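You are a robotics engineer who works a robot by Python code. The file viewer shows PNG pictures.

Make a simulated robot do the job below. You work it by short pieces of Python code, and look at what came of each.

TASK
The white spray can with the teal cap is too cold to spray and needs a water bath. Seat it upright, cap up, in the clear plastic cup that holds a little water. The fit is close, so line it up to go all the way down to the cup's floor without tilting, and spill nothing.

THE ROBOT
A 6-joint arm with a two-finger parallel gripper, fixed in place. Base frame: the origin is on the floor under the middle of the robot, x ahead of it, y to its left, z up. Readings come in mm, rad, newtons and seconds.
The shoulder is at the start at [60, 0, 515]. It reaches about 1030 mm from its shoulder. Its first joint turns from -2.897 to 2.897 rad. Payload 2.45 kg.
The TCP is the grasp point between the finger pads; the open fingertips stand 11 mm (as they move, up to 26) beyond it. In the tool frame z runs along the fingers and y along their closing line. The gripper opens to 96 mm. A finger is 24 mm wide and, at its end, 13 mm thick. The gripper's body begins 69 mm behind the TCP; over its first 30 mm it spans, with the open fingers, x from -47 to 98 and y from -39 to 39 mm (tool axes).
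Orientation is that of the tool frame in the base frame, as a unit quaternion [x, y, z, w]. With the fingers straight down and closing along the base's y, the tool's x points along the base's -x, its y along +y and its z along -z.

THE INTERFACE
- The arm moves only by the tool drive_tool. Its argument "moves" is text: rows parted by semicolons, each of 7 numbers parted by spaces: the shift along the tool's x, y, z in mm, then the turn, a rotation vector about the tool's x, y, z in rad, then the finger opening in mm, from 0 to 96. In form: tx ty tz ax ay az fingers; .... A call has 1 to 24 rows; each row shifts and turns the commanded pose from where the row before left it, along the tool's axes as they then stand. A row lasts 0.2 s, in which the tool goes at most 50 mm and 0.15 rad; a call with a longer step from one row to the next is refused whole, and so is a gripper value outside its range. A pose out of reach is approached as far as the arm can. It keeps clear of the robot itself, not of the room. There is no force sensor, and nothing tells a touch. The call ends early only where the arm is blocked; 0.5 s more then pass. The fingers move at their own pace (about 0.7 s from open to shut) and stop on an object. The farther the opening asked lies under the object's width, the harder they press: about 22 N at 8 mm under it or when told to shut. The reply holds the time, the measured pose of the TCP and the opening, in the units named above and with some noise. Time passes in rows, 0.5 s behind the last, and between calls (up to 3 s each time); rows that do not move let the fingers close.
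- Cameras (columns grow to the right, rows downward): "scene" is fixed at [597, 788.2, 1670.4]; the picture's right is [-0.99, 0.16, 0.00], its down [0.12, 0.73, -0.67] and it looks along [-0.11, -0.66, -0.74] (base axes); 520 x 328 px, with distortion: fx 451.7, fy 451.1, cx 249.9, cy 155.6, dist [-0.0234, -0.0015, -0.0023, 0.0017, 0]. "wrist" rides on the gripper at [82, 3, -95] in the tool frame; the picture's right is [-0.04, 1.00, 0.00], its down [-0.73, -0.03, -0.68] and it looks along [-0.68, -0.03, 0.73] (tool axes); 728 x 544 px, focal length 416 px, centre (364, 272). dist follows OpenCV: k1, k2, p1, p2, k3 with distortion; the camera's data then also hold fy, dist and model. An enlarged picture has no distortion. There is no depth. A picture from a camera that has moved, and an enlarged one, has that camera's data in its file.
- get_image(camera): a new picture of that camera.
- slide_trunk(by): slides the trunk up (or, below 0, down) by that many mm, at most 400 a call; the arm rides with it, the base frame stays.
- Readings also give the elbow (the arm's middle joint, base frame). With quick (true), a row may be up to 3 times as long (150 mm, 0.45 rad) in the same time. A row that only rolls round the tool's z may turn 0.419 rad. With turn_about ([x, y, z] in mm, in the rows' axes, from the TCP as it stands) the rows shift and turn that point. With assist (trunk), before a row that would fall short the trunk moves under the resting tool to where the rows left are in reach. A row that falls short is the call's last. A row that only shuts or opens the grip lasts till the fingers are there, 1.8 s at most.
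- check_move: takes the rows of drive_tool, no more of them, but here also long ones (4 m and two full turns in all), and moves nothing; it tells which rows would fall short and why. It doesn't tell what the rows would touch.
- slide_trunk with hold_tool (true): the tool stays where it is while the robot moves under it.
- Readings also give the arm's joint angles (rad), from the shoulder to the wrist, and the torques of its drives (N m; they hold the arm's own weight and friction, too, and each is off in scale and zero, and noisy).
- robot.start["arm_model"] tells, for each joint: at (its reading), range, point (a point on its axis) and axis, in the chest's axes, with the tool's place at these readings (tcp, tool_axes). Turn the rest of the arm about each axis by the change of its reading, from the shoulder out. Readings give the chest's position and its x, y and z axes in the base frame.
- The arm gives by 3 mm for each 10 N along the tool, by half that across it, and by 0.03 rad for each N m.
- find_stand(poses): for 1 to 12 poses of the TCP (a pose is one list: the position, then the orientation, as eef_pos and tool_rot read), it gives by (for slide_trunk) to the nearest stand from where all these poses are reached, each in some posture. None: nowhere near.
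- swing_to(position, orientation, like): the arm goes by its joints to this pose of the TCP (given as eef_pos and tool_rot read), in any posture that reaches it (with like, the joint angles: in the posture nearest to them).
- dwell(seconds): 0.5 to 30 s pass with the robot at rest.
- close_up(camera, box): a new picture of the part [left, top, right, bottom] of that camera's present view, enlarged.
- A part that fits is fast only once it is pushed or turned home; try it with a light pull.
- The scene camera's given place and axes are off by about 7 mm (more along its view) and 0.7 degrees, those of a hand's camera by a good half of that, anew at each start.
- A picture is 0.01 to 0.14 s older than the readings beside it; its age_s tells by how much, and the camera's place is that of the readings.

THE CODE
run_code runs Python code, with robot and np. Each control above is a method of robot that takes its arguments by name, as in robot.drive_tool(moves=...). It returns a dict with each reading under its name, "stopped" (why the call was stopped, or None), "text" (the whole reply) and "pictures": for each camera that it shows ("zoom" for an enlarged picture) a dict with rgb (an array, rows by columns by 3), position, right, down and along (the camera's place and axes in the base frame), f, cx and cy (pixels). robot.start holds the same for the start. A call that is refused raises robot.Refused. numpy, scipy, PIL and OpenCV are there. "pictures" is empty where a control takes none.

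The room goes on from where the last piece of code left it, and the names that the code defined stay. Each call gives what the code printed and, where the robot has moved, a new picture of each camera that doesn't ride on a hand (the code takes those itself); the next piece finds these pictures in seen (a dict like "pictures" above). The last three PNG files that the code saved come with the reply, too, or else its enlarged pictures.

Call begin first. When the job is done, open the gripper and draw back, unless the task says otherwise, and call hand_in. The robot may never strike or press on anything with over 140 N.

Request:
begin()

```text
The code runs in /workdir/runs/start0.
t: 0.0
eef_pos: [331.4, 141.6, 847.9]
tool_rot: [0.001, 1.0, 0.0, 0.0]
gripper_width: 95.7
joint angles: [-0.48, -0.223, 0.0, 1.527, 0.0, 1.838, 0.48]
joint torques: [-0.17, -6.18, -0.13, -7.36, 0.02, 0.05, 0.0]
elbow: [15.8, -23.9, 933.0]
trunk travel left (down, up): [-50.0, 100.0]
chest position: [-0.2, 0.0, 515.3]
chest axes: [[1.0, 0.0, 0.0], [0.0, 1.0, -0.0001], [0.0, 0.0001, 1.0]]
at 0 s; pictures: scene
```

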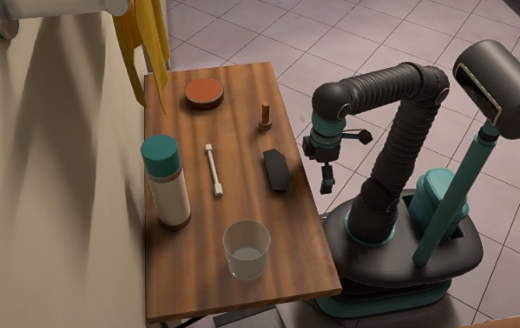

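```python
from PIL import Image
s=robot.start
for k,v in s.items():
    if k!='pictures': print(k, v)
for c,p in s['pictures'].items():
    print(c,{k:v for k,v in p.items() if k!='rgb'})
r=robot.get_image(camera='wrist')
p=r['pictures']['wrist']
print({k:v for k,v in p.items() if k!='rgb'})
Image.fromarray(p['rgb']).save('w.png')
r=robot.close_up(camera='scene',box=[120,110,320,310])
print(r['text'])
p=r['pictures']['zoom']
print({k:v for k,v in p.items() if k!='rgb'})
Image.fromarray(p['rgb']).save('z.png')
```

```text
stopped None
text t: 0.0
eef_pos: [331.4, 141.6, 847.9]
tool_rot: [0.001, 1.0, 0.0, 0.0]
gripper_width: 95.7
joint angles: [-0.48, -0.223, 0.0, 1.527, 0.0, 1.838, 0.48]
joint torques: [-0.17, -6.18, -0.13, -7.36, 0.02, 0.05, 0.0]
elbow: [15.8, -23.9, 933.0]
trunk travel left (down, up): [-50.0, 100.0]
chest position: [-0.2, 0.0, 515.3]
chest axes: [[1.0, 0.0, 0.0], [0.0, 1.0, -0.0001], [0.0, 0.0001, 1.0]]
t 0.0
eef_pos [331.4, 141.6, 847.9]
tool_rot [0.001, 1.0, 0.0, 0.0]
gripper_width 95.7
joint angles [-0.48, -0.223, 0.0, 1.527, 0.0, 1.838, 0.48]
joint torques [-0.17, -6.18, -0.13, -7.36, 0.02, 0.05, 0.0]
elbow [15.8, -23.9, 933.0]
trunk travel left (down, up) [-50.0, 100.0]
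chest position [-0.2, 0.0, 515.3]
chest axes [[1.0, 0.0, 0.0], [0.0, 1.0, -0.0001], [0.0, 0.0001, 1.0]]
arm_model {'at': [-0.47997, -0.22323, 0.0, 1.52751, 0.0, 1.83748, 0.47997], 'range': [[-2.86234, 2.86234], [-1.46608, 2.05949], [0.0, 0.0], [0.03491, 2.56563], [-2.86234, 2.86234], [-2.00713, 2.00713], [-3.00197, 3.00197]], 'point': [[60.0, 0.0, -174.9], [60.0, -0.1, 0.1], [35.5, -12.8, 121.8], [12.9, -24.6, 414.6], [108.7, 25.3, 485.6], [332.2, 141.6, 554.4], [332.2, 141.6, 484.4]], 'axis': [[0.0, 0.0001, -1.0], [-0.4617, 0.887, 0.0001], [0.0, 0.0, 0.0], [-0.4617, 0.887, 0.0001], [0.8557, 0.4454, 0.2634], [-0.4617, 0.887, 0.0001], [0.0, 0.0001, -1.0]], 'slides': [False, False, False, False, False, False, False], 'tcp': [332.2, 141.6, 332.8], 'tool_axes': [[-1.0, 0.0, 0.0], [0.0, 1.0, 0.0001], [0.0, 0.0001, -1.0]]}
scene {'position': array([ 597. ,  788.2, 1670.4]), 'right': array([-0.9866,  0.1634,  0.    ]), 'down': array([ 0.1216,  0.7342, -0.668 ]), 'along': array([-0.1092, -0.659 , -0.7442]), 'f': 451.7, 'cx': 249.9, 'cy': 155.6, 'fy': 451.1, 'dist': array([-0.0234, -0.0015, -0.0023,  0.0017,  0.    ]), 'model': 'radial', 'age_s': 0.017}
wrist {'position': array([250.4, 145.1, 943.5]), 'right': array([ 3.990e-02,  9.992e-01, -1.000e-04]), 'down': array([ 0.7341, -0.0294,  0.6783]), 'along': array([ 0.6779, -0.0271, -0.7347]), 'f': 415.5, 'cx': 364.0, 'cy': 272.0, 'age_s': 0.02}
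{'position': array([250.4, 145.1, 943.5]), 'right': array([ 3.990e-02,  9.992e-01, -1.000e-04]), 'down': array([ 0.7341, -0.0294,  0.6783]), 'along': array([ 0.6779, -0.0271, -0.7347]), 'f': 415.5, 'cx': 364.0, 'cy': 272.0, 'age_s': 0.02}
1.62 times; it has an f, cx and cy of its own
{'position': array([ 597. ,  788.2, 1670.4]), 'right': array([-0.9866,  0.1634,  0.    ]), 'down': array([ 0.1216,  0.7342, -0.668 ]), 'along': array([-0.1092, -0.659 , -0.7442]), 'f': 733.3, 'cx': 309.2, 'cy': 74.0, 'age_s': 0.017}
at 0 s; pictures: w.png, z.png
```

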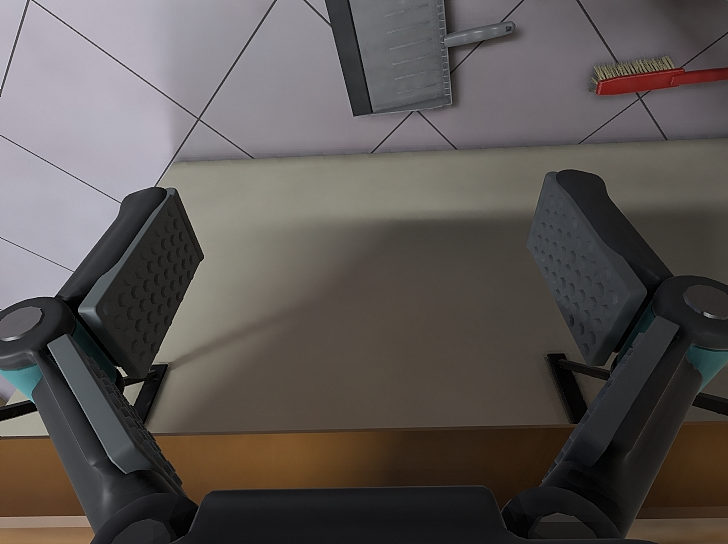

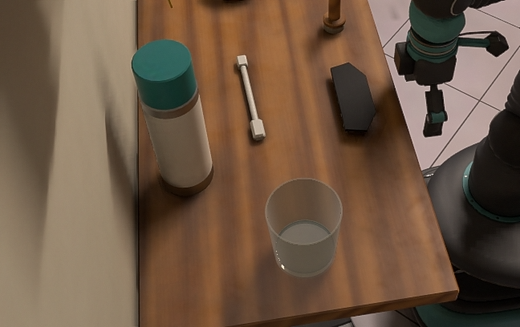

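```python
from scipy.spatial.transform import Rotation as Rot, Slerp
import cv2
np.set_printoptions(precision=3,suppress=True,linewidth=160)
S={'last':robot.start}
def pose(r=None):
    r=r or S['last']
    return np.array(r['eef_pos'],float), Rot.from_quat(r['tool_rot'])
def mkrows(p0,R0,p1,R1,g,step=30,astep=0.1):
    d=np.linalg.norm(p1-p0); a=(R0.inv()*R1).magnitude()
    n=max(1,int(np.ceil(max(d/step,a/astep))))
    rv=(R0.inv()*R1).as_rotvec()/n
    rows=[];R=R0
    for i in range(n):
        t=R.inv().apply((p1-p0)/n)
        rows.append(list(t)+list(rv)+[g]); R=R*Rot.from_rotvec(rv)
    return rows
def fmt(rows): return '; '.join(' '.join('%.4f'%x for x in r) for r in rows)
def show(r):
    print('t',r['t'],'pos',r['eef_pos'],'rot',r['tool_rot'],'grip',r['gripper_width'],'stopped',r['stopped'])
    print('   q',r['joint angles'],'tau',r['joint torques'],'elbow',r['elbow'],'trunk',r['trunk travel left (down, up)'])
def drive(rows,**k):
    for i in range(0,len(rows),24):
        r=robot.drive_tool(moves=fmt(rows[i:i+24]),**k); S['last']=r
        if r['stopped']: 
            print(r['text']); break
    show(r); return r
def goto(p1,R1=None,g=96,step=30,astep=0.1,**k):
    p0,R0=pose()
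    if R1 is None: R1=R0
    return drive(mkrows(p0,R0,np.array(p1,float),R1,g,step,astep),**k)
PICS={}
def snap(name,cam='wrist',box=None):
    if box is None:
        r=robot.get_image(camera=cam); p=r['pictures'][cam]
    else:
        r=robot.close_up(camera=cam,box=box); p=r['pictures']['zoom']
    p=dict(p); p['tool']=pose(); PICS[name]=p
    Image.fromarray(p['rgb']).save(name+'.png'); return p
def ray(p,u,v):
    if 'dist' in p and p['dist'] is not None:
        K=np.array([[p['f'],0,p['cx']],[0,p.get('fy',p['f']),p['cy']],[0,0,1]])
        x,y=cv2.undistortPoints(np.array([[[u,v]]],float),K,np.array(p['dist'],float))[0,0]
    else:
        x,y=(u-p['cx'])/p['f'],(v-p['cy'])/p['f']
    d=np.array(p['along'])+x*np.array(p['right'])+y*np.array(p['down'])
    return np.array(p['position'],float), d/np.linalg.norm(d)
def onz(p,u,v,z):
    o,d=ray(p,u,v); return o+d*(z-o[2])/d[2]
def proj(p,P):
    P=np.atleast_2d(P)-np.array(p['position'])
    z=P@np.array(p['along']); x=P@np.array(p['right'])/z; y=P@np.array(p['down'])/z
    if 'dist' in p and p['dist'] is not None:
        k1,k2,p1,p2,k3=p['dist']; r2=x*x+y*y; f=1+k1*r2+k2*r2*r2+k3*r2**3
        x,y=x*f+2*p1*x*y+p2*(r2+2*x*x), y*f+p1*(r2+2*y*y)+2*p2*x*y
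    return np.stack([p['cx']+p['f']*x,p['cy']+p.get('fy',p['f'])*y],1)
def tri(obs):
    A=np.zeros((3,3));b=np.zeros(3)
    for p,u,v in obs:
        o,d=ray(p,u,v); M=np.eye(3)-np.outer(d,d); A+=M;b+=M@o
    X=np.linalg.solve(A,b)
    return X,[np.linalg.norm(np.cross(X-ray(p,u,v)[0],ray(p,u,v)[1])) for p,u,v in obs]
PICS['s0']=robot.start['pictures']['scene']
r=goto([310,141.6,848])
r=goto([310,160,1170])
snap('w1')
```

```text
t 0.8 pos [308.7, 142.0, 848.2] rot [0.001, 1.0, 0.0, 0.001] grip 95.7 stopped None
   q [-0.518, -0.271, 0.0, 1.566, -0.002, 1.845, 0.517] tau [0.12, -4.76, 0.11, -7.42, 0.07, 0.12, -0.06] elbow [-4.5, -38.4, 928.2] trunk [-50.0, 100.0]
t 1.8 pos [309.9, 144.8, 909.7] rot [0.0, 1.0, 0.001, 0.002] grip 95.7 stopped None
   q [-0.529, -0.197, 0.0, 1.325, 0.0, 2.011, 0.529] tau [0.2, -5.78, 0.12, -6.82, 0.04, 0.11, 0.0] elbow [24.6, -20.2, 932.4] trunk [-50.0, 100.0]
at 2 s; pictures: scene, w1.png
```

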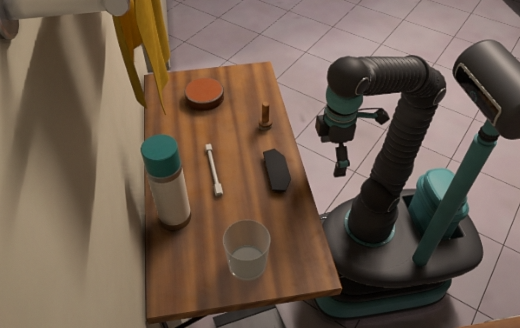

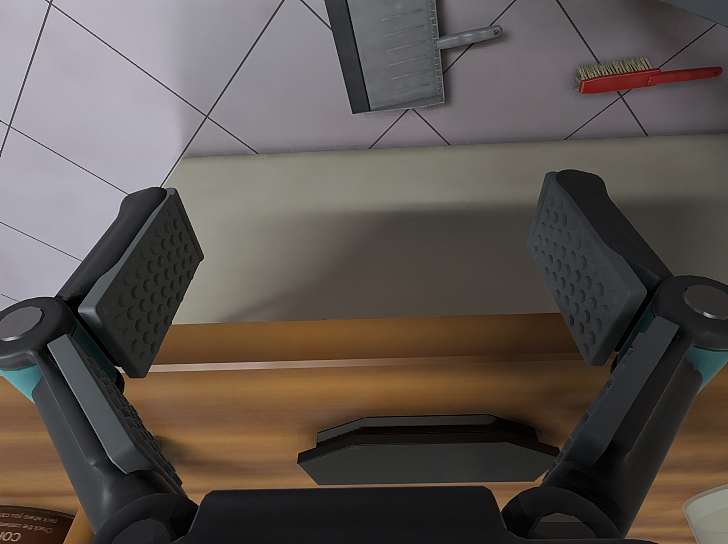

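```python
print(r['text'])
from scipy.optimize import least_squares
M=robot.start['arm_model']
q0=np.array(M['at']); PT=np.array(M['point']); AX=np.array(M['axis']); RG=np.array(M['range'])
print(M['tool_axes'])
def fk(q,chest=np.array([-0.2,0,515.3]),all=False):
    R=Rot.identity(); t=np.zeros(3); pts=[]
    for i in range(7):
        pts.append(R.apply(PT[i])+t+chest)
        if i==2: continue
        a=AX[i]/np.linalg.norm(AX[i]); Ri=Rot.from_rotvec(a*(q[i]-q0[i]))
        ti=PT[i]-Ri.apply(PT[i])
        t=R.apply(ti)+t; R=R*Ri
    p=R.apply(M['tcp'])+t+chest; Rt=R*Rot.from_matrix(np.array(M['tool_axes']).T)
    return (p,Rt,np.array(pts)) if all else (p,Rt)
p,R=fk(r['joint angles']); print(p,R.as_quat())
idx=[0,1,3,4,5,6]
def ik(p,R,qi,chest=np.array([-0.2,0,515.3])):
    def f(x):
        q=np.zeros(7); q[idx]=x; pp,RR=fk(q,chest)
        return np.r_[pp-p,(RR.inv()*R).as_rotvec()*300]
    x0=np.clip(np.array(qi)[idx],RG[idx,0]+1e-3,RG[idx,1]-1e-3)
    s=least_squares(f,x0,bounds=(RG[idx,0],RG[idx,1]))
    q=np.zeros(7); q[idx]=s.x
    return q,np.linalg.norm(s.fun)
def ori(yaw,pitch,up=True):
    # fingers point along azimuth yaw (deg), pitched down by pitch (deg); camera on top if up
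    y,pt=np.radians(yaw),np.radians(pitch)
    z=np.array([np.cos(y)*np.cos(pt),np.sin(y)*np.cos(pt),-np.sin(pt)])
    x=np.array([np.cos(y)*np.sin(pt),np.sin(y)*np.sin(pt),np.cos(pt)])
    if not up: x=-x
    return Rot.from_matrix(np.array([x,np.cross(z,x),z]).T)
for tr in (0,100):
  ch=np.array([-0.2,0,515.3+tr])
  for P,yaw,pt in [([665,263,1060],20,0),([665,263,1060],20,20),([535,383,1060],35,0),([535,383,1180],35,0),([535,383,1180],35,20),([450,200,1200],25,0),([450,200,1200],25,20)]:
    for qi in ([-0.4,0.3,0,1,0,-0.5,-2.8],[-0.4,0.3,0,1,0,-0.5,2.8],[-0.4,0.3,0,1,2.8,0.5,0],[-0.4,0.3,0,1,0,0.5,-2.8]):
        q,e=ik(np.array(P),ori(yaw,pt),qi,ch)
        print(tr,P,yaw,pt,q,round(e,1),fk(q,ch,True)[2][[3,5]].ravel().round())
```

```text
t: 1.8
eef_pos: [309.9, 144.8, 909.7]
tool_rot: [0.0, 1.0, 0.001, 0.002]
gripper_width: 95.7
joint angles: [-0.529, -0.197, 0.0, 1.325, 0.0, 2.011, 0.529]
joint torques: [0.2, -5.78, 0.12, -6.82, 0.04, 0.11, 0.0]
elbow: [24.6, -20.2, 932.4]
out of reach, approached as far as the arm can: row 3 (row 3: joint 5 at its end (1 is at the shoulder); short by 29.0 mm and 0.0 rad)
joints allow a turn about the tool's z of: [2.443, -3.491]
trunk travel left (down, up): [-50.0, 100.0]
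chest position: [-0.2, 0.0, 515.3]
chest axes: [[1.0, 0.0, -0.0001], [0.0, 1.0, -0.0001], [0.0001, 0.0001, 1.0]]
[[-1.0, 0.0, 0.0], [0.0, 1.0, 0.0001], [0.0, 0.0001, -1.0]]
[308.68  145.382 910.312] [0.    1.    0.001 0.001]
0 [665, 263, 1060] 20 0 [-0.441  0.089  0.     1.232 -0.356  0.266 -2.797] 0.0 [ 129.   33.  926.  457.  187. 1060.]
0 [665, 263, 1060] 20 0 [-0.386  0.083  0.     1.25   0.132  0.23   3.002] 22.6 [ 128.   28.  927.  466.  165. 1056.]
0 [665, 263, 1060] 20 0 [-0.441  0.089  0.     1.232  2.786 -0.266  0.344] 0.0 [ 129.   33.  926.  457.  187. 1060.]
0 [665, 263, 1060] 20 0 [-0.441  0.089  0.     1.232 -0.356  0.266 -2.797] 0.0 [ 129.   33.  926.  457.  187. 1060.]
0 [665, 263, 1060] 20 20 [-0.451  0.24   0.     0.815 -0.145  0.869 -3.002] 6.2 [ 184.   60.  910.  467.  197. 1134.]
0 [665, 263, 1060] 20 20 [-0.358  0.217  0.     0.866  0.118  0.823  3.002] 37.9 [ 180.   45.  913.  480.  157. 1128.]
0 [665, 263, 1060] 20 20 [-0.493  0.224  0.     0.858  2.862 -0.842  0.235] 24.3 [ 175.   62.  912.  458.  214. 1128.]
0 [665, 263, 1060] 20 20 [-0.451  0.24   0.     0.815 -0.145  0.869 -3.002] 6.2 [ 184.   60.  910.  467.  197. 1134.]
0 [535, 383, 1060] 35 0 [-0.717 -0.036  0.     1.374 -0.433  0.255 -2.721] 0.0 [  79.   16.  933.  353.  256. 1060.]
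0 [535, 383, 1060] 35 0 [-0.652 -0.041  0.     1.39   0.133  0.214  3.002] 23.4 [  78.   14.  933.  369.  236. 1056.]
0 [535, 383, 1060] 35 0 [-0.717 -0.036  0.     1.374  2.709 -0.255  0.42 ] 0.0 [  79.   16.  933.  353.  256. 1060.]
0 [535, 383, 1060] 35 0 [-0.717 -0.036  0.     1.374 -0.433  0.255 -2.721] 0.0 [  79.   16.  933.  353.  256. 1060.]
0 [535, 383, 1180] 35 0 [-0.717  0.155  0.     0.781 -0.178  0.642 -2.999] 0.0 [ 138.   68.  920.  353.  256. 1180.]
0 [535, 383, 1180] 35 0 [-0.632  0.132  0.     0.836  0.122  0.591  3.002] 32.5 [ 136.   56.  922.  373.  229. 1173.]
0 [535, 383, 1180] 35 0 [-0.744  0.146  0.     0.806  2.862 -0.628  0.227] 10.3 [ 134.   68.  921.  347.  264. 1176.]
0 [535, 383, 1180] 35 0 [-0.717  0.155  0.     0.781 -0.178  0.642 -2.999] 0.0 [ 138.   68.  920.  353.  256. 1180.]
0 [535, 383, 1180] 35 20 [-0.746  0.373  0.     0.271 -0.166  1.219 -3.002] 36.3 [ 199.  128.  888.  345.  263. 1219.]
0 [535, 383, 1180] 35 20 [-0.623  0.361  0.     0.293  0.079  1.201  3.002] 56.5 [ 210.  107.  890.  374.  225. 1220.]
0 [535, 383, 1180] 35 20 [-0.795  0.385  0.     0.252  2.862 -1.234  0.144] 43.8 [ 195.  138.  886.  333.  278. 1219.]
0 [535, 383, 1180] 35 20 [-0.746  0.373  0.     0.271 -0.166  1.219 -3.002] 36.3 [ 199.  128.  888.  345.  263. 1219.]
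0 [450, 200, 1200] 25 0 [-0.533 -0.236  0.     1.136 -0.173  0.677 -3.002] 4.2 [   9.  -30.  929.  247.  110. 1199.]
0 [450, 200, 1200] 25 0 [-0.401 -0.243  0.     1.15   0.149  0.661  3.002] 21.7 [   4.  -24.  929.  259.   85. 1197.]
0 [450, 200, 1200] 25 0 [-0.577 -0.239  0.     1.144  2.862 -0.678  0.219] 12.3 [  10.  -32.  929.  243.  119. 1198.]
0 [450, 200, 1200] 25 0 [-0.533 -0.236  0.     1.136 -0.173  0.677 -3.002] 4.2 [   9.  -30.  929.  247.  110. 1199.]
0 [450, 200, 1200] 25 20 [-0.584  0.003  0.     0.611 -0.181  1.301 -3.002] 20.1 [  94.   23.  931.  251.  126. 1268.]
0 [450, 200, 1200] 25 20 [-0.364 -0.015  0.     0.647  0.141  1.275  3.002] 36.2 [  91.   12.  932.  273.   81. 1266.]
0 [450, 200, 1200] 25 20 [-0.644  0.025  0.     0.567  2.862 -1.337  0.137] 27.5 [ 100.   30.  930.  245.  139. 1271.]
0 [450, 200, 1200] 25 20 [-0.584  0.003  0.     0.611 -0.181  1.301 -3.002] 20.1 [  94.   23.  931.  251.  126. 1268.]
100 [665, 263, 1060] 20 0 [-0.441  0.034  0.     1.563 -1.843  0.095 -1.298] 0.0 [ 109.   23. 1030.  457.  187. 1060.]
100 [665, 263, 1060] 20 0 [-0.441  0.034  0.     1.563  1.3   -0.095  1.842] 0.0 [ 109.   23. 1030.  457.  187. 1060.]
100 [665, 263, 1060] 20 0 [-0.441  0.034  0.     1.563  1.3   -0.095  1.842] 0.0 [ 109.   23. 1030.  457.  187. 1060.]
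100 [665, 263, 1060] 20 0 [-0.441  0.034  0.     1.563 -1.843  0.095 -1.298] 0.0 [ 109.   23. 1030.  457.  187. 1060.]
100 [665, 263, 1060] 20 20 [-0.438  0.102  0.     1.282 -0.162  0.543 -2.972] 0.0 [ 134.   35. 1025.  469.  192. 1136.]
100 [665, 263, 1060] 20 20 [-0.37   0.093  0.     1.306  0.133  0.512  3.002] 29.9 [ 133.   28. 1026.  480.  163. 1131.]
100 [665, 263, 1060] 20 20 [-0.464  0.099  0.     1.296  2.862 -0.535  0.28 ] 11.3 [ 132.   36. 1025.  464.  202. 1132.]
100 [665, 263, 1060] 20 20 [-0.438  0.102  0.     1.282 -0.162  0.543 -2.972] 0.0 [ 134.   35. 1025.  469.  192. 1136.]
100 [535, 383, 1060] 35 0 [-0.717 -0.085  0.     1.691 -1.886  0.112 -1.254] 0.0 [  63.    3. 1033.  353.  256. 1060.]
100 [535, 383, 1060] 35 0 [-0.717 -0.085  0.     1.691  1.257 -0.111  1.886] 0.0 [  63.    3. 1033.  353.  256. 1060.]
100 [535, 383, 1060] 35 0 [-0.717 -0.085  0.     1.691  1.257 -0.111  1.886] 0.0 [  63.    3. 1033.  353.  256. 1060.]
100 [535, 383, 1060] 35 0 [-0.717 -0.085  0.     1.691 -1.886  0.112 -1.254] 0.0 [  63.    3. 1033.  353.  256. 1060.]
100 [535, 383, 1180] 35 0 [-0.717 -0.017  0.     1.298 -0.357  0.308 -2.8  ] 0.0 [  85.   22. 1032.  353.  256. 1180.]
100 [535, 383, 1180] 35 0 [-0.648 -0.024  0.     1.316  0.131  0.27   3.002] 24.7 [  84.   18. 1032.  370.  235. 1176.]
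100 [535, 383, 1180] 35 0 [-0.717 -0.017  0.     1.298  2.785 -0.308  0.341] 0.0 [  85.   22. 1032.  353.  256. 1180.]
100 [535, 383, 1180] 35 0 [-0.717 -0.017  0.     1.298 -0.357  0.308 -2.8  ] 0.0 [  85.   22. 1032.  353.  256. 1180.]
100 [535, 383, 1180] 35 20 [-0.724  0.132  0.     0.897 -0.149  0.896 -3.002] 4.3 [ 131.   62. 1022.  362.  267. 1255.]
100 [535, 383, 1180] 35 20 [-0.619  0.111  0.     0.944  0.119  0.853  3.002] 39.1 [ 130.   50. 1024.  386.  232. 1249.]
100 [535, 383, 1180] 35 20 [-0.77   0.121  0.     0.93   2.862 -0.879  0.233] 21.8 [ 124.   62. 1024.  349.  281. 1249.]
100 [535, 383, 1180] 35 20 [-0.724  0.132  0.     0.897 -0.149  0.896 -3.002] 4.3 [ 131.   62. 1022.  362.  267. 1255.]
100 [450, 200, 1200] 25 0 [-0.512 -0.392  0.     1.567 -0.194  0.402 -2.962] 0.0 [ -46.  -60. 1015.  249.  106. 1200.]
100 [450, 200, 1200] 25 0 [-0.426 -0.394  0.     1.574  0.141  0.39   3.002] 16.1 [ -52.  -51. 1015.  257.   90. 1198.]
100 [450, 200, 1200] 25 0 [-0.534 -0.392  0.     1.57   2.862 -0.405  0.257] 4.2 [ -45.  -62. 1015.  247.  111. 1199.]
100 [450, 200, 1200] 25 0 [-0.512 -0.392  0.     1.567 -0.194  0.402 -2.962] 0.0 [ -46.  -60. 1015.  249.  106. 1200.]
100 [450, 200, 1200] 25 20 [-0.547 -0.255  0.     1.237 -0.153  0.943 -3.002] 8.4 [   3.  -35. 1028.  257.  120. 1275.]
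100 [450, 200, 1200] 25 20 [-0.383 -0.262  0.     1.251  0.142  0.93   3.002] 26.6 [  -4.  -26. 1028.  273.   86. 1272.]
100 [450, 200, 1200] 25 20 [-0.613 -0.259  0.     1.25   2.862 -0.945  0.226] 21.3 [   4.  -39. 1028.  249.  133. 1272.]
100 [450, 200, 1200] 25 20 [-0.547 -0.255  0.     1.237 -0.153  0.943 -3.002] 8.4 [   3.  -35. 1028.  257.  120. 1275.]
at 2 s; pictures: none, as the robot has not moved
```

```python
r=robot.slide_trunk(by=100); S['last']=r; show(r)
def chest(): return np.array(S['last']['chest position'],float)
def simpath(way,q=None,n=6):
    q=np.array(S['last']['joint angles']) if q is None else q
    p0,R0=pose()
    for p1,R1 in way:
        p1=np.array(p1,float); rv=(R0.inv()*R1).as_rotvec()
        for s in np.linspace(0,1,n+1)[1:]:
            q,e=ik(p0+(p1-p0)*s,R0*Rot.from_rotvec(rv*s),q,chest())
            print(q,round(e,1),fk(q,chest(),True)[2][[3,5]].ravel().round())
        print('--'); p0,R0=p1,R1
Ra=ori(10,10,False)
way=[([370,150,1180],Ra),([370,150,1180],Ra*Rot.from_rotvec([0,0,-np.pi/2])),([370,150,1180],ori(10,10))]
simpath(way)
```

```text
t 3.6 pos [310.1, 145.4, 1009.9] rot [0.0, 1.0, 0.001, 0.002] grip 95.7 stopped None
   q [-0.529, -0.195, 0.0, 1.321, 0.0, 2.012, 0.529] tau [-0.63, -5.58, -0.19, -6.8, -0.03, 0.11, 0.1] elbow [24.1, -20.7, 1030.2] trunk [-150.0, 0.0]
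[-0.594 -0.244  0.     1.295 -0.116  1.88   0.523] 0.0 [   9.  -35. 1028.  268.  141. 1254.]
[-0.672 -0.299  0.     1.302 -0.244  1.728  0.533] 0.0 [  -6.  -53. 1024.  231.  136. 1264.]
[-0.754 -0.357  0.     1.342 -0.388  1.559  0.562] 0.0 [ -19.  -74. 1018.  198.  130. 1264.]
[-0.827 -0.416  0.     1.407 -0.546  1.376  0.607] 0.0 [ -29.  -97. 1011.  174.  124. 1255.]
[-0.872 -0.469  0.     1.488 -0.711  1.178  0.669] 0.0 [ -38. -117. 1004.  159.  118. 1239.]
[-0.868 -0.513  0.     1.576 -0.88   0.955  0.754] 0.0 [ -49. -129.  997.  155.  112. 1218.]
--
[-0.868 -0.513  0.     1.576 -0.88   0.955  0.492] 0.0 [ -49. -129.  997.  155.  112. 1218.]
[-0.868 -0.513  0.     1.576 -0.88   0.955  0.23 ] 0.0 [ -49. -129.  997.  155.  112. 1218.]
[-0.868 -0.513  0.     1.576 -0.88   0.955 -0.032] 0.0 [ -49. -129.  997.  155.  112. 1218.]
[-0.868 -0.513  0.     1.576 -0.88   0.955 -0.294] 0.0 [ -49. -129.  997.  155.  112. 1218.]
[-0.868 -0.513  0.     1.576 -0.88   0.955 -0.555] 0.0 [ -49. -129.  997.  155.  112. 1218.]
[-0.868 -0.513  0.     1.576 -0.88   0.955 -0.817] 0.0 [ -49. -129.  997.  155.  112. 1218.]
--
[-0.868 -0.513  0.     1.576 -0.88   0.955 -1.079] 0.0 [ -49. -129.  997.  155.  112. 1218.]
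[-0.868 -0.513  0.     1.576 -0.88   0.955 -1.341] 0.0 [ -49. -129.  997.  155.  112. 1218.]
[-0.868 -0.513  0.     1.576 -0.88   0.955 -1.603] 0.0 [ -49. -129.  997.  155.  112. 1218.]
[-0.868 -0.513  0.     1.576 -0.88   0.955 -1.865] 0.0 [ -49. -129.  997.  155.  112. 1218.]
[-0.868 -0.513  0.     1.576 -0.88   0.955 -2.126] 0.0 [ -49. -129.  997.  155.  112. 1218.]
[-0.868 -0.513  0.     1.576 -0.88   0.955 -2.388] 0.0 [ -49. -129.  997.  155.  112. 1218.]
--
at 4 s; pictures: scene
```

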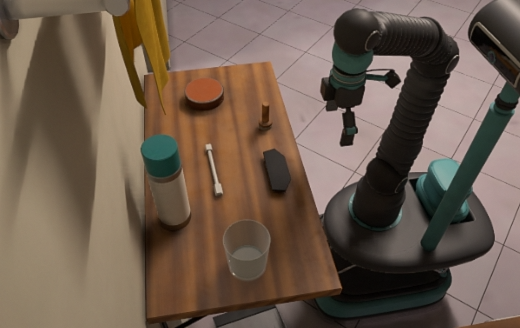

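```python
P=[420,160,1200]
r=goto(P,Ra)
if 'out of reach' in r['text']: print(r['text'])
else:
    r=goto(P,Ra*Rot.from_rotvec([0,0,-np.pi/2]),astep=0.2)
    r=goto(P,ori(10,10),astep=0.14)
    print(r['text'])
snap('w2')
```

```text
t 7.2 pos [417.8, 161.3, 1200.2] rot [-0.069, 0.763, 0.054, 0.641] grip 95.7 stopped None
   q [-0.709, -0.4, 0.0, 1.449, -0.721, 0.864, 0.614] tau [-0.23, -1.76, -0.19, -7.01, -0.49, -1.13, 0.1] elbow [-35.3, -82.5, 1017.1] trunk [-150.0, 0.0]
t 9.1 pos [420.9, 159.6, 1200.8] rot [0.587, -0.492, 0.413, -0.493] grip 95.7 stopped None
   q [-0.691, -0.398, 0.0, 1.45, -0.702, 0.852, -0.963] tau [-0.6, -1.59, -0.26, -7.09, -0.44, -1.12, 0.07] elbow [-38.1, -77.8, 1014.6] trunk [-150.0, 0.0]
t 11.9 pos [418.4, 160.5, 1197.7] rot [0.765, 0.064, 0.638, -0.057] grip 95.7 stopped None
   q [-0.702, -0.4, 0.0, 1.452, -0.712, 0.864, -2.522] tau [-0.55, -0.89, 0.0, -7.44, -0.48, -0.97, 0.07] elbow [-32.2, -80.0, 1011.3] trunk [-150.0, 0.0]
t: 11.9
eef_pos: [418.4, 160.5, 1197.7]
tool_rot: [0.765, 0.064, 0.638, -0.057]
gripper_width: 95.7
joint angles: [-0.702, -0.4, 0.0, 1.452, -0.712, 0.864, -2.522]
joint torques: [-0.55, -0.89, 0.0, -7.44, -0.48, -0.97, 0.07]
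elbow: [-32.2, -80.0, 1011.3]
joints allow a turn about the tool's z of: [5.411, -0.349]
trunk travel left (down, up): [-150.0, 0.0]
chest position: [0.0, 0.0, 614.7]
chest axes: [[1.0, 0.0, 0.0], [0.0, 1.0, -0.0001], [0.0, 0.0001, 1.0]]
at 12 s; pictures: scene, w2.png
```

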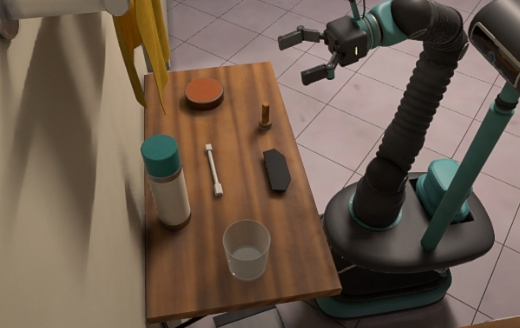

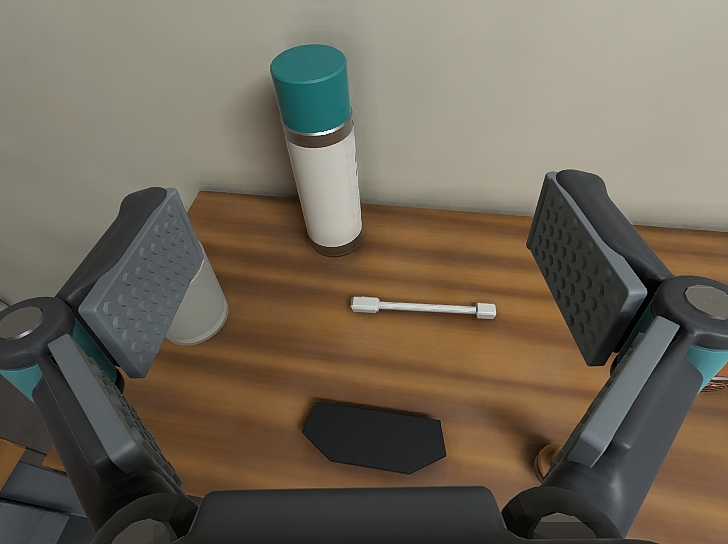

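```python
snap('can1',box=[170,30,480,270])
r=goto([400,300,1170],ori(25,10))
snap('w3')
print({k:v for k,v in PICS['can1'].items() if k!='rgb'})
```

```text
t 13.4 pos [399.5, 298.8, 1169.0] rot [0.747, 0.165, 0.628, -0.138] grip 95.7 stopped None
   q [-0.972, -0.309, 0.0, 1.482, -0.805, 0.777, -2.403] tau [0.0, -5.01, -0.03, -7.61, -0.49, -0.96, 0.02] elbow [12.0, -74.4, 1022.1] trunk [-150.0, 0.0]
{'position': array([ 342.6,  142.3, 1297.1]), 'right': array([ 0.164, -0.986, -0.043]), 'down': array([-0.793, -0.106, -0.6  ]), 'along': array([ 0.586,  0.133, -0.799]), 'f': 941.9, 'cx': 452.4, 'cy': 548.5, 'age_s': 0.029, 'tool': (array([ 418.4,  160.5, 1197.7]), Rotation.from_matrix(array([[ 0.177,  0.171,  0.969],
                            [ 0.025, -0.985,  0.169],
                            [ 0.984, -0.006, -0.179]])))}
at 13 s; pictures: scene, can1.png, w3.png
```

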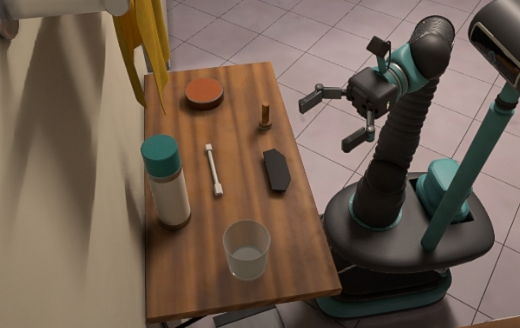

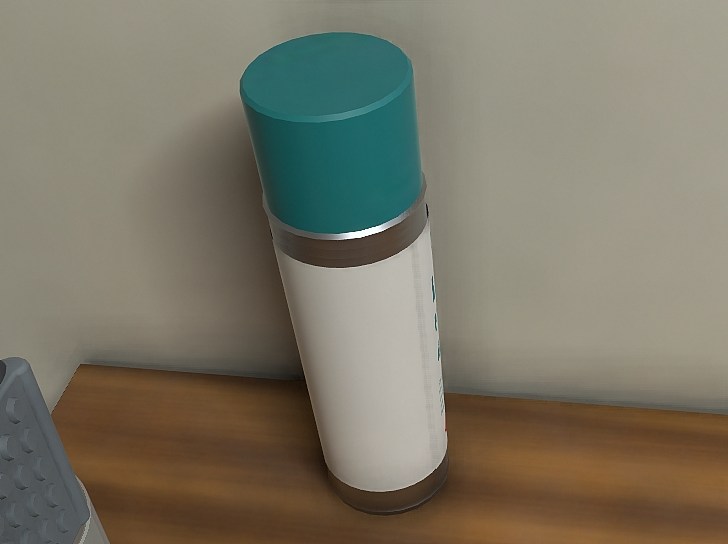

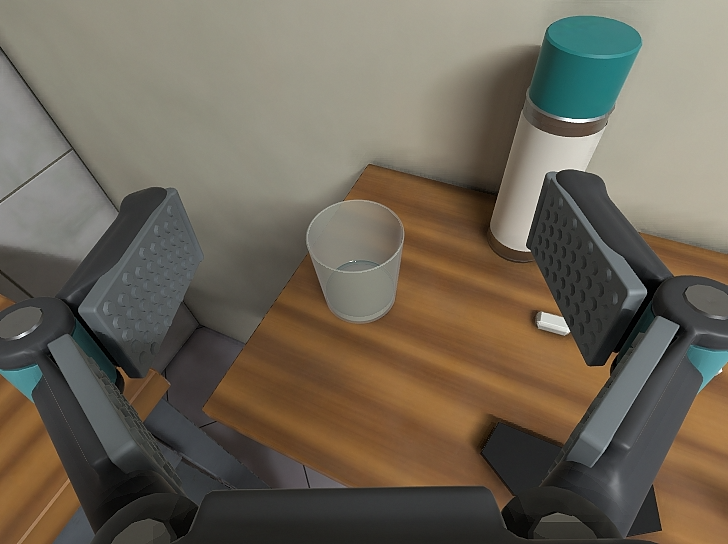

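```python
snap('cup1',box=[265,190,455,332])
snap('can2',box=[390,5,728,270])
snap('scup',cam='scene',box=[180,205,315,290])
w2,w3,s0=PICS['w2'],PICS['w3'],PICS['s0']
print('table corner',tri([(w2,200,191),(w3,368,164)]))
print('table corner',tri([(w2,200,191),(w3,368,164),(s0,146,322)]))
print('near corner',tri([(w3,203,410),(s0,341,290)]))
print('cap top',tri([(w2,308.5,62.5),(w3,594,37)]),tri([(w2,308.5,62.5),(w3,594,37),(s0,159,147)]))
print('cup rim',tri([(w3,355,235),(s0,246.5,241)]))
```

```text
table corner (array([735.213, 456.878, 913.004]), [np.float64(1.7078155030571915), np.float64(1.7078155030573503)])
table corner (array([729.826, 458.218, 913.292]), [np.float64(4.2019327474698835), np.float64(5.4151626056154045), np.float64(9.026283364174052)])
near corner (array([377.909, 458.766, 905.848]), [np.float64(1.5057209491965917), np.float64(1.5057209491967092)])
cap top (array([ 665.194,  248.6  , 1133.101]), [np.float64(0.31314959708419127), np.float64(0.3131495970840341)]) (array([ 666.248,  252.334, 1128.426]), [np.float64(4.398257911254613), np.float64(5.670346852880698), np.float64(9.972452060958894)])
cup rim (array([ 539.987,  383.293, 1000.213]), [np.float64(5.029342576743188), np.float64(5.0293425767431)])
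at 13 s; pictures: cup1.png, can2.png, scup.png
```

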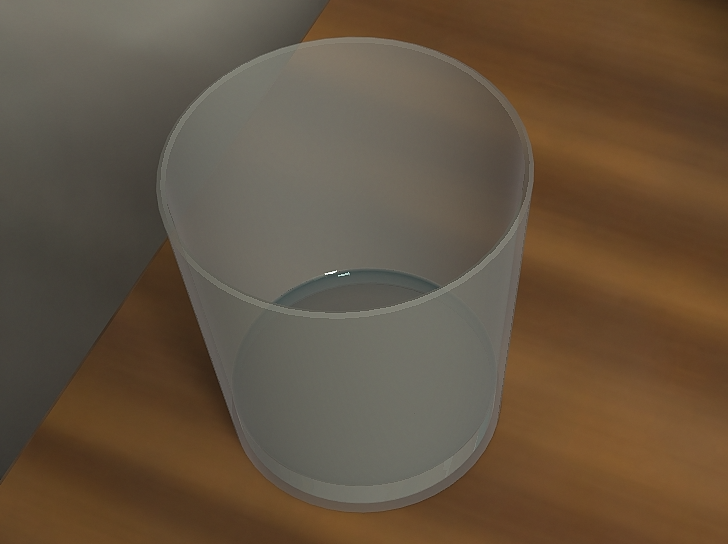

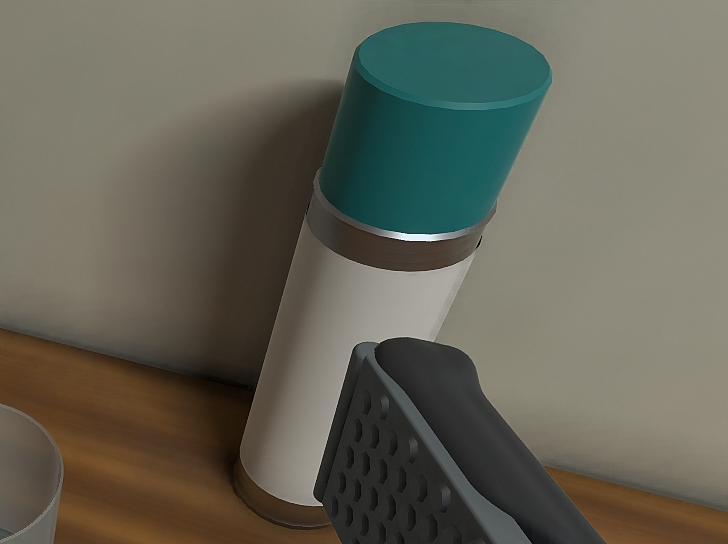

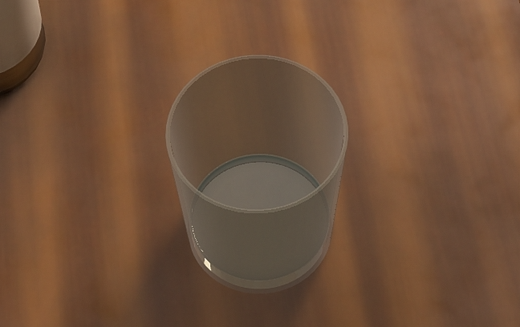

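```python
def box_for(P,rad,p=None):
    # box round point P in the present wrist view
    pp=robot.get_image(camera='wrist')['pictures']['wrist']
    c=proj(pp,P)[0]; d=np.dot(np.array(P)-pp['position'],pp['along']); h=rad*pp['f']/d
    w=h*728/544
    l=np.clip(c[0]-w,0,728-2*w); t=np.clip(c[1]-h,0,544-2*h)
    return [int(max(l,0)),int(max(t,0)),int(min(l+2*w,728)),int(min(t+2*h,544))]
simpath([([470,400,1130],ori(10,12)),([490,370,1160],ori(20,30)),([470,290,1110],ori(22,0))],n=2)
cupc=np.array([540,383,955.])
r=goto([470,400,1130],ori(10,12))
snap('w4'); snap('cup2',box=box_for(cupc,75))
r=goto([490,370,1160],ori(20,30))
snap('w5'); snap('cup3',box=box_for(cupc,75))
```

```text
[-1.039 -0.148  0.     1.397 -1.013  0.888 -2.18 ] 0.0 [  49.  -19. 1032.  227.  284. 1192.]
[-1.074  0.037  0.     1.247 -1.119  1.018 -2.061] 0.0 [  86.   48. 1029.  257.  362. 1176.]
--
[-0.986  0.063  0.     1.076 -0.788  1.066 -2.388] 0.0 [  97.   55. 1027.  280.  332. 1224.]
[-0.884  0.145  0.     0.826 -0.487  1.233 -2.68 ] 0.0 [ 123.   77. 1021.  310.  304. 1271.]
--
[-0.855 -0.134  0.     1.381 -0.72   0.757 -2.435] 0.0 [  50.  -12. 1032.  280.  253. 1192.]
[-0.791 -0.302  0.     1.751 -1.298  0.424 -1.868] 0.0 [  -0.  -61. 1024.  265.  207. 1110.]
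--
t 14.8 pos [471.0, 399.2, 1132.4] rot [0.774, 0.07, 0.627, -0.057] grip 95.7 stopped None
   q [-1.066, 0.037, 0.0, 1.241, -1.11, 1.011, -2.073] tau [0.34, -14.29, -0.15, -8.06, -0.7, -0.61, 0.06] elbow [86.1, 46.3, 1029.4] trunk [-150.0, 0.0]
t 16.1 pos [490.1, 371.7, 1158.3] rot [0.852, 0.148, 0.494, -0.087] grip 95.7 stopped None
   q [-0.888, 0.141, 0.0, 0.833, -0.496, 1.229, -2.67] tau [-0.63, -15.02, -0.13, -6.33, -0.46, -1.02, 0.09] elbow [122.3, 74.9, 1019.8] trunk [-150.0, 0.0]
at 16 s; pictures: scene, cup2.png, w5.png, cup3.png
```

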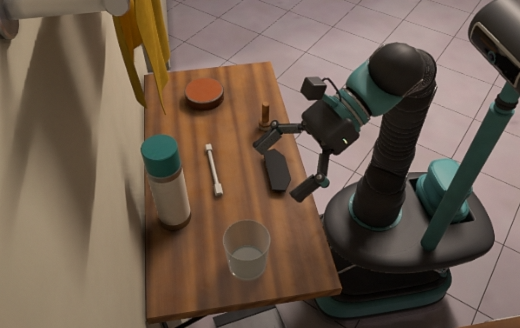

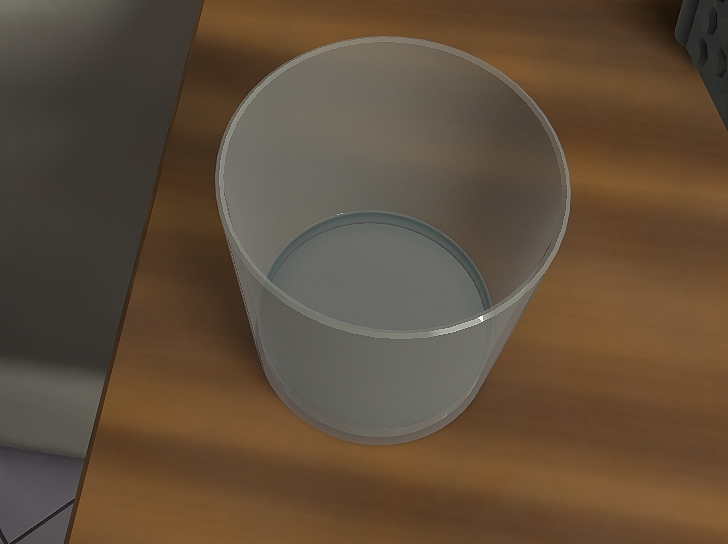

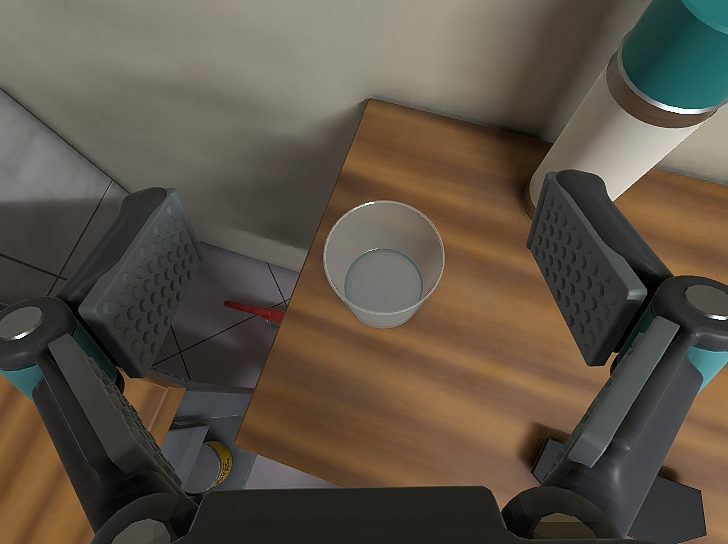

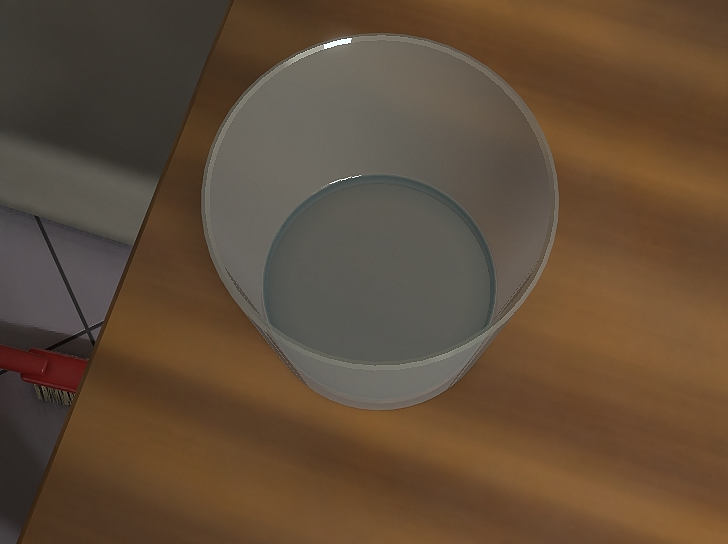

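```python
simpath([([450,290,1110],ori(38,0)),([500,230,1120],ori(6,0))],n=2)
r=goto([450,290,1110],ori(38,0))
snap('w6'); snap('cup4',box=box_for(cupc,75))
r=goto([500,232,1130],ori(6,0))
snap('w7'); snap('can3',box=[170,0,560,400])
Image.fromarray(PICS['cup4']['rgb']).save('cup4.png')
```

```text
[-0.793 -0.177  0.     1.425 -0.464  0.645 -2.664] 0.0 [  36.  -24. 1031.  283.  226. 1191.]
[-0.657 -0.364  0.     1.8   -0.139  0.133 -3.002] 8.7 [ -28.  -68. 1018.  269.  162. 1109.]
--
[-0.702 -0.338  0.     1.765 -1.161  0.348 -2.003] 0.0 [ -16.  -65. 1021.  270.  177. 1115.]
[-0.756 -0.271  0.     1.701 -1.388  0.664 -1.801] 0.0 [   7.  -50. 1026.  280.  207. 1120.]
--
t 17.9 pos [452.2, 294.8, 1114.2] rot [0.685, 0.223, 0.659, -0.216] grip 95.7 stopped None
   q [-0.658, -0.342, 0.0, 1.745, -0.124, 0.208, -3.016] tau [-0.49, -5.22, -0.03, -9.12, -0.06, -1.26, 0.02] elbow [-21.6, -61.6, 1020.6] trunk [-150.0, 0.0]
t 19.8 pos [499.7, 233.6, 1130.5] rot [0.706, 0.037, 0.706, -0.037] grip 95.7 stopped None
   q [-0.763, -0.258, 0.0, 1.66, -1.354, 0.679, -1.845] tau [-0.26, -7.06, -0.19, -8.75, -0.68, -0.32, 0.05] elbow [10.0, -47.2, 1026.4] trunk [-150.0, 0.0]
at 20 s; pictures: scene, w7.png, can3.png, cup4.png
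```

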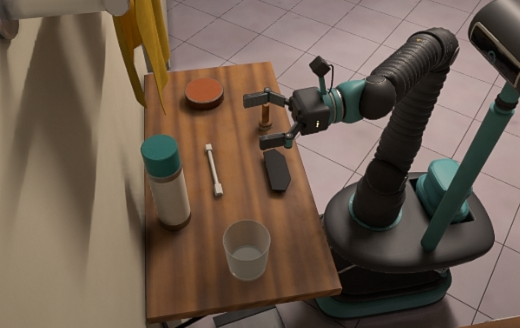

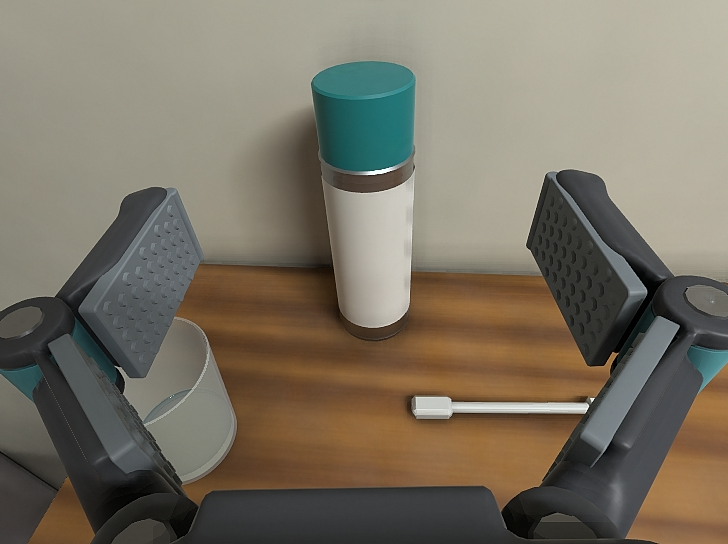

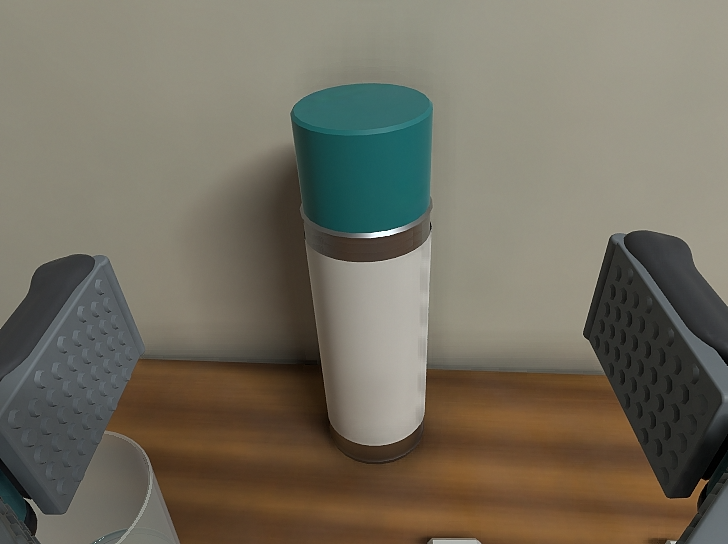

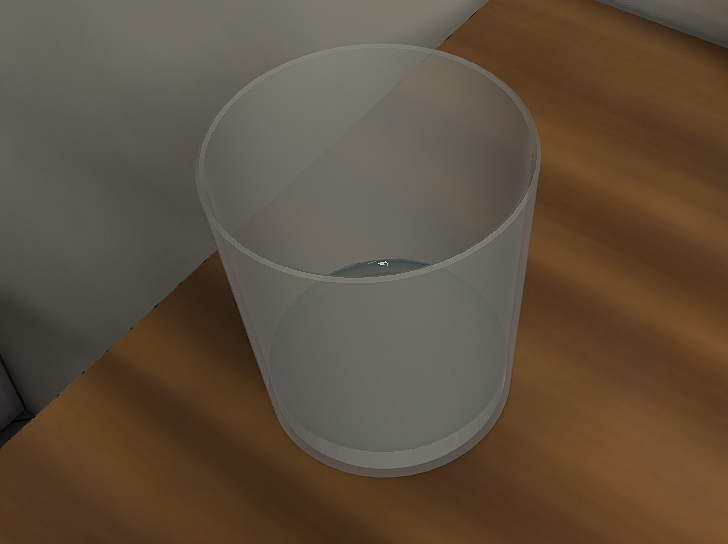

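```python
def corr(p,h,e=None):
    # h: camera-frame correction (3 trans mm, 3 rot rad)
    C=np.array([p['right'],p['down'],p['along']],float).T
    U,_,Vt=np.linalg.svd(C); C=U@Vt
    hh=np.array(h)+(0 if e is None else np.array(e))
    C2=C@Rot.from_rotvec(hh[3:]).as_matrix()
    q=dict(p); q['position']=np.array(p['position'])+C@hh[:3]
    q['right'],q['down'],q['along']=C2.T
    return q
def rays(p,uv):
    uv=np.atleast_2d(np.array(uv,float))
    d=np.array(p['along'])[None]+((uv[:,0]-p['cx'])/p['f'])[:,None]*np.array(p['right'])+((uv[:,1]-p['cy'])/p['f'])[:,None]*np.array(p['down'])
    return np.array(p['position'],float),d
def circ_res(p,uv,c,r,n=np.array([0,0,1.])):
    uv=np.atleast_2d(np.array(uv,float))
    def rad(uv):
        o,d=rays(p,uv); t=((c-o)@n)/(d@n); X=o+d*t[:,None]; return np.linalg.norm(X-c,axis=1)
    r0=rad(uv); gu=(rad(uv+[.2,0])-rad(uv-[.2,0]))/.4; gv=(rad(uv+[0,.2])-rad(uv-[0,.2]))/.4
    return (r0-r)/np.hypot(gu,gv)
def sil_res(p,uv,c,r,n=np.array([0,0,1.])):
    o,d=rays(p,uv); m=np.cross(d,n); m/=np.linalg.norm(m,axis=1)[:,None]
    dist=np.abs(m@(c-o))
    dh=d-np.outer(d@n,n); t=(dh@(c-o))/np.sum(dh*dh,1)
    return (dist-r)/t*p['f']
OBS={
'cup1':{'rim':[(157,185),(533,168),(360,37),(340,318)],'cbase':[(365,512),(250,460),(485,455)]},
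'cup2':{'rim':[(216,180),(571,192),(388,37),(395,338)],'cbase':[(375,445),(280,398),(462,410)]},
'cup3':{'rim':[(202,200),(559,203),(378,34),(378,370)],'cbase':[(378,410),(320,394),(440,393)]},
'cup4':{'rim':[(197,170),(541,155),(385,43),(360,283)],'cbase':[(385,477),(300,447),(480,440)]},
'can1':{'captop':[(338,32),(315,115),(243,85),(411,62)],'ltop':[(338,267),(290,257),(400,252)],'lbot':[(380,491),(345,483),(425,477)],'sil':[(283,280),(322,450),(432,240),(446,420)],'base':[(385,514)]},
'can2':{'captop':[(440,22),(470,102),(358,52),(550,74)],'ltop':[(412,271),(340,255),(460,261)],'lbot':[(305,505),(262,490)],'sil':[(300,240),(245,435),(470,268),(442,328)],'base':[(300,528)]},
'can3':{'captop':[(368,83),(355,129),(293,110),(431,102)],'ltop':[(362,262),(325,256),(410,252)],'lbot':[(376,445),(345,438),(408,436)],'sil':[(307,260),(327,400),(430,250),(425,400)],'base':[(376,463)]},
}
names=['cx','cy','zrim','rrim','rbase','zt','kx','ky','ztop','rtop','zl1','zl0','rk']
x0=np.array([540,383,1000,41,36,908,665,249,1133,29,1060,920,32.])
def model(v):
    V=dict(zip(names,v))
    return {'rim':(np.array([V['cx'],V['cy'],V['zrim']]),V['rrim']),'cbase':(np.array([V['cx'],V['cy'],V['zt']]),V['rbase']),
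     'captop':(np.array([V['kx'],V['ky'],V['ztop']]),V['rtop']),'ltop':(np.array([V['kx'],V['ky'],V['zl1']]),V['rk']),
     'lbot':(np.array([V['kx'],V['ky'],V['zl0']]),V['rk']),'sil':(np.array([V['kx'],V['ky'],V['zl0']]),V['rk']),'base':(np.array([V['kx'],V['ky'],V['zt']]),V['rk']-1)}
def fit(OBS,x0):
    vs=list(OBS); n=len(names)
    def f(x):
        m=model(x[:n]); h=x[n:n+6]; out=[h[:3]/3,h[3:]/0.006]
        for i,v in enumerate(vs):
            e=x[n+6+6*i:n+12+6*i]; out+=[e[:3]/0.3,e[3:]/0.001]
            p=corr(PICS[v],h,e)
            for k,uv in OBS[v].items():
                w=min(1,np.sqrt(8/len(uv)))
                out.append(w*(sil_res if k=='sil' else circ_res)(p,uv,*m[k])/(2 if k=='base' else 0.8))
        return np.concatenate(out)
    s=least_squares(f,np.r_[x0,np.zeros(6+6*len(vs))],x_scale='jac',loss='soft_l1',f_scale=2)
    sd=np.sqrt(np.diag(np.linalg.inv(s.jac.T@s.jac)))
    for i,k in enumerate(names): print(k,round(s.x[i],2),'+-',round(sd[i],2),end='; ')
    print('\nh',s.x[n:n+3],s.x[n+3:n+6]*1000,sd[n:n+3],sd[n+3:n+6]*1000,'rms',np.sqrt(np.mean(s.fun**2)))
    E={v:s.x[n+6+6*i:n+12+6*i] for i,v in enumerate(vs)}
    for v in vs: print(v,E[v][:3],E[v][3:]*1000)
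    return s.x[:n],s.x[n:n+6],E
X,H,E=fit(OBS,x0)
def circle(c,r,n=np.array([0,0,1.]),N=180):
    a=np.cross(n,[0,1,0]); a/=np.linalg.norm(a); b=np.cross(n,a)
    t=np.linspace(0,2*np.pi,N); return c+r*(np.outer(np.cos(t),a)+np.outer(np.sin(t),b))
def overlay(p,circs,name,sc=1):
    im=np.ascontiguousarray(p['rgb']).copy()
    if sc!=1: im=cv2.resize(im,None,fx=sc,fy=sc,interpolation=cv2.INTER_CUBIC)
    for cr in circs:
        for u,v in proj(p,circle(*cr,N=90)): 
            if abs(u)<5000 and abs(v)<5000: cv2.circle(im,(int(round(u*sc)),int(round(v*sc))),1,(255,0,0),-1)
    if name: Image.fromarray(im).save(name)
    return im
m=model(X)
ims=[overlay(corr(PICS[v],H,E[v]),list(m.values()),None) for v in ['cup1','cup3','can1','can3']]
Image.fromarray(np.vstack([np.hstack(ims[:2]),np.hstack(ims[2:])])).save('ov.png')
```

```text
cx 544.84 +- 1.11; cy 381.57 +- 1.34; zrim 993.52 +- 1.45; rrim 41.78 +- 0.19; rbase 35.71 +- 0.32; zt 903.81 +- 1.57; kx 675.51 +- 1.61; ky 251.11 +- 1.47; ztop 1118.05 +- 1.5; rtop 30.19 +- 0.18; zl1 1057.98 +- 1.53; zl0 922.95 +- 1.7; rk 32.66 +- 0.18; 
h [ 1.233  3.294 13.886] [-1.352 -4.832  7.252] [1.414 1.414 1.588] [2.057 2.185 2.52 ] rms 0.8782839042852904
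cup1 [-0.081  0.187  0.086] [-0.485 -0.584  0.135]
cup2 [-0.291  0.053 -0.155] [-0.496 -0.489 -0.082]
cup3 [0.134 0.085 0.157] [-0.41   0.51   0.004]
cup4 [ 0.307 -0.317 -0.078] [ 0.673  1.264 -0.14 ]
can1 [-0.202  0.012 -0.037] [ 0.024 -0.57  -0.534]
can2 [-0.05   0.18  -0.005] [-0.015 -0.728  0.618]
can3 [ 0.203 -0.2    0.088] [0.711 0.606 0.182]
at 20 s; pictures: ov.png
```

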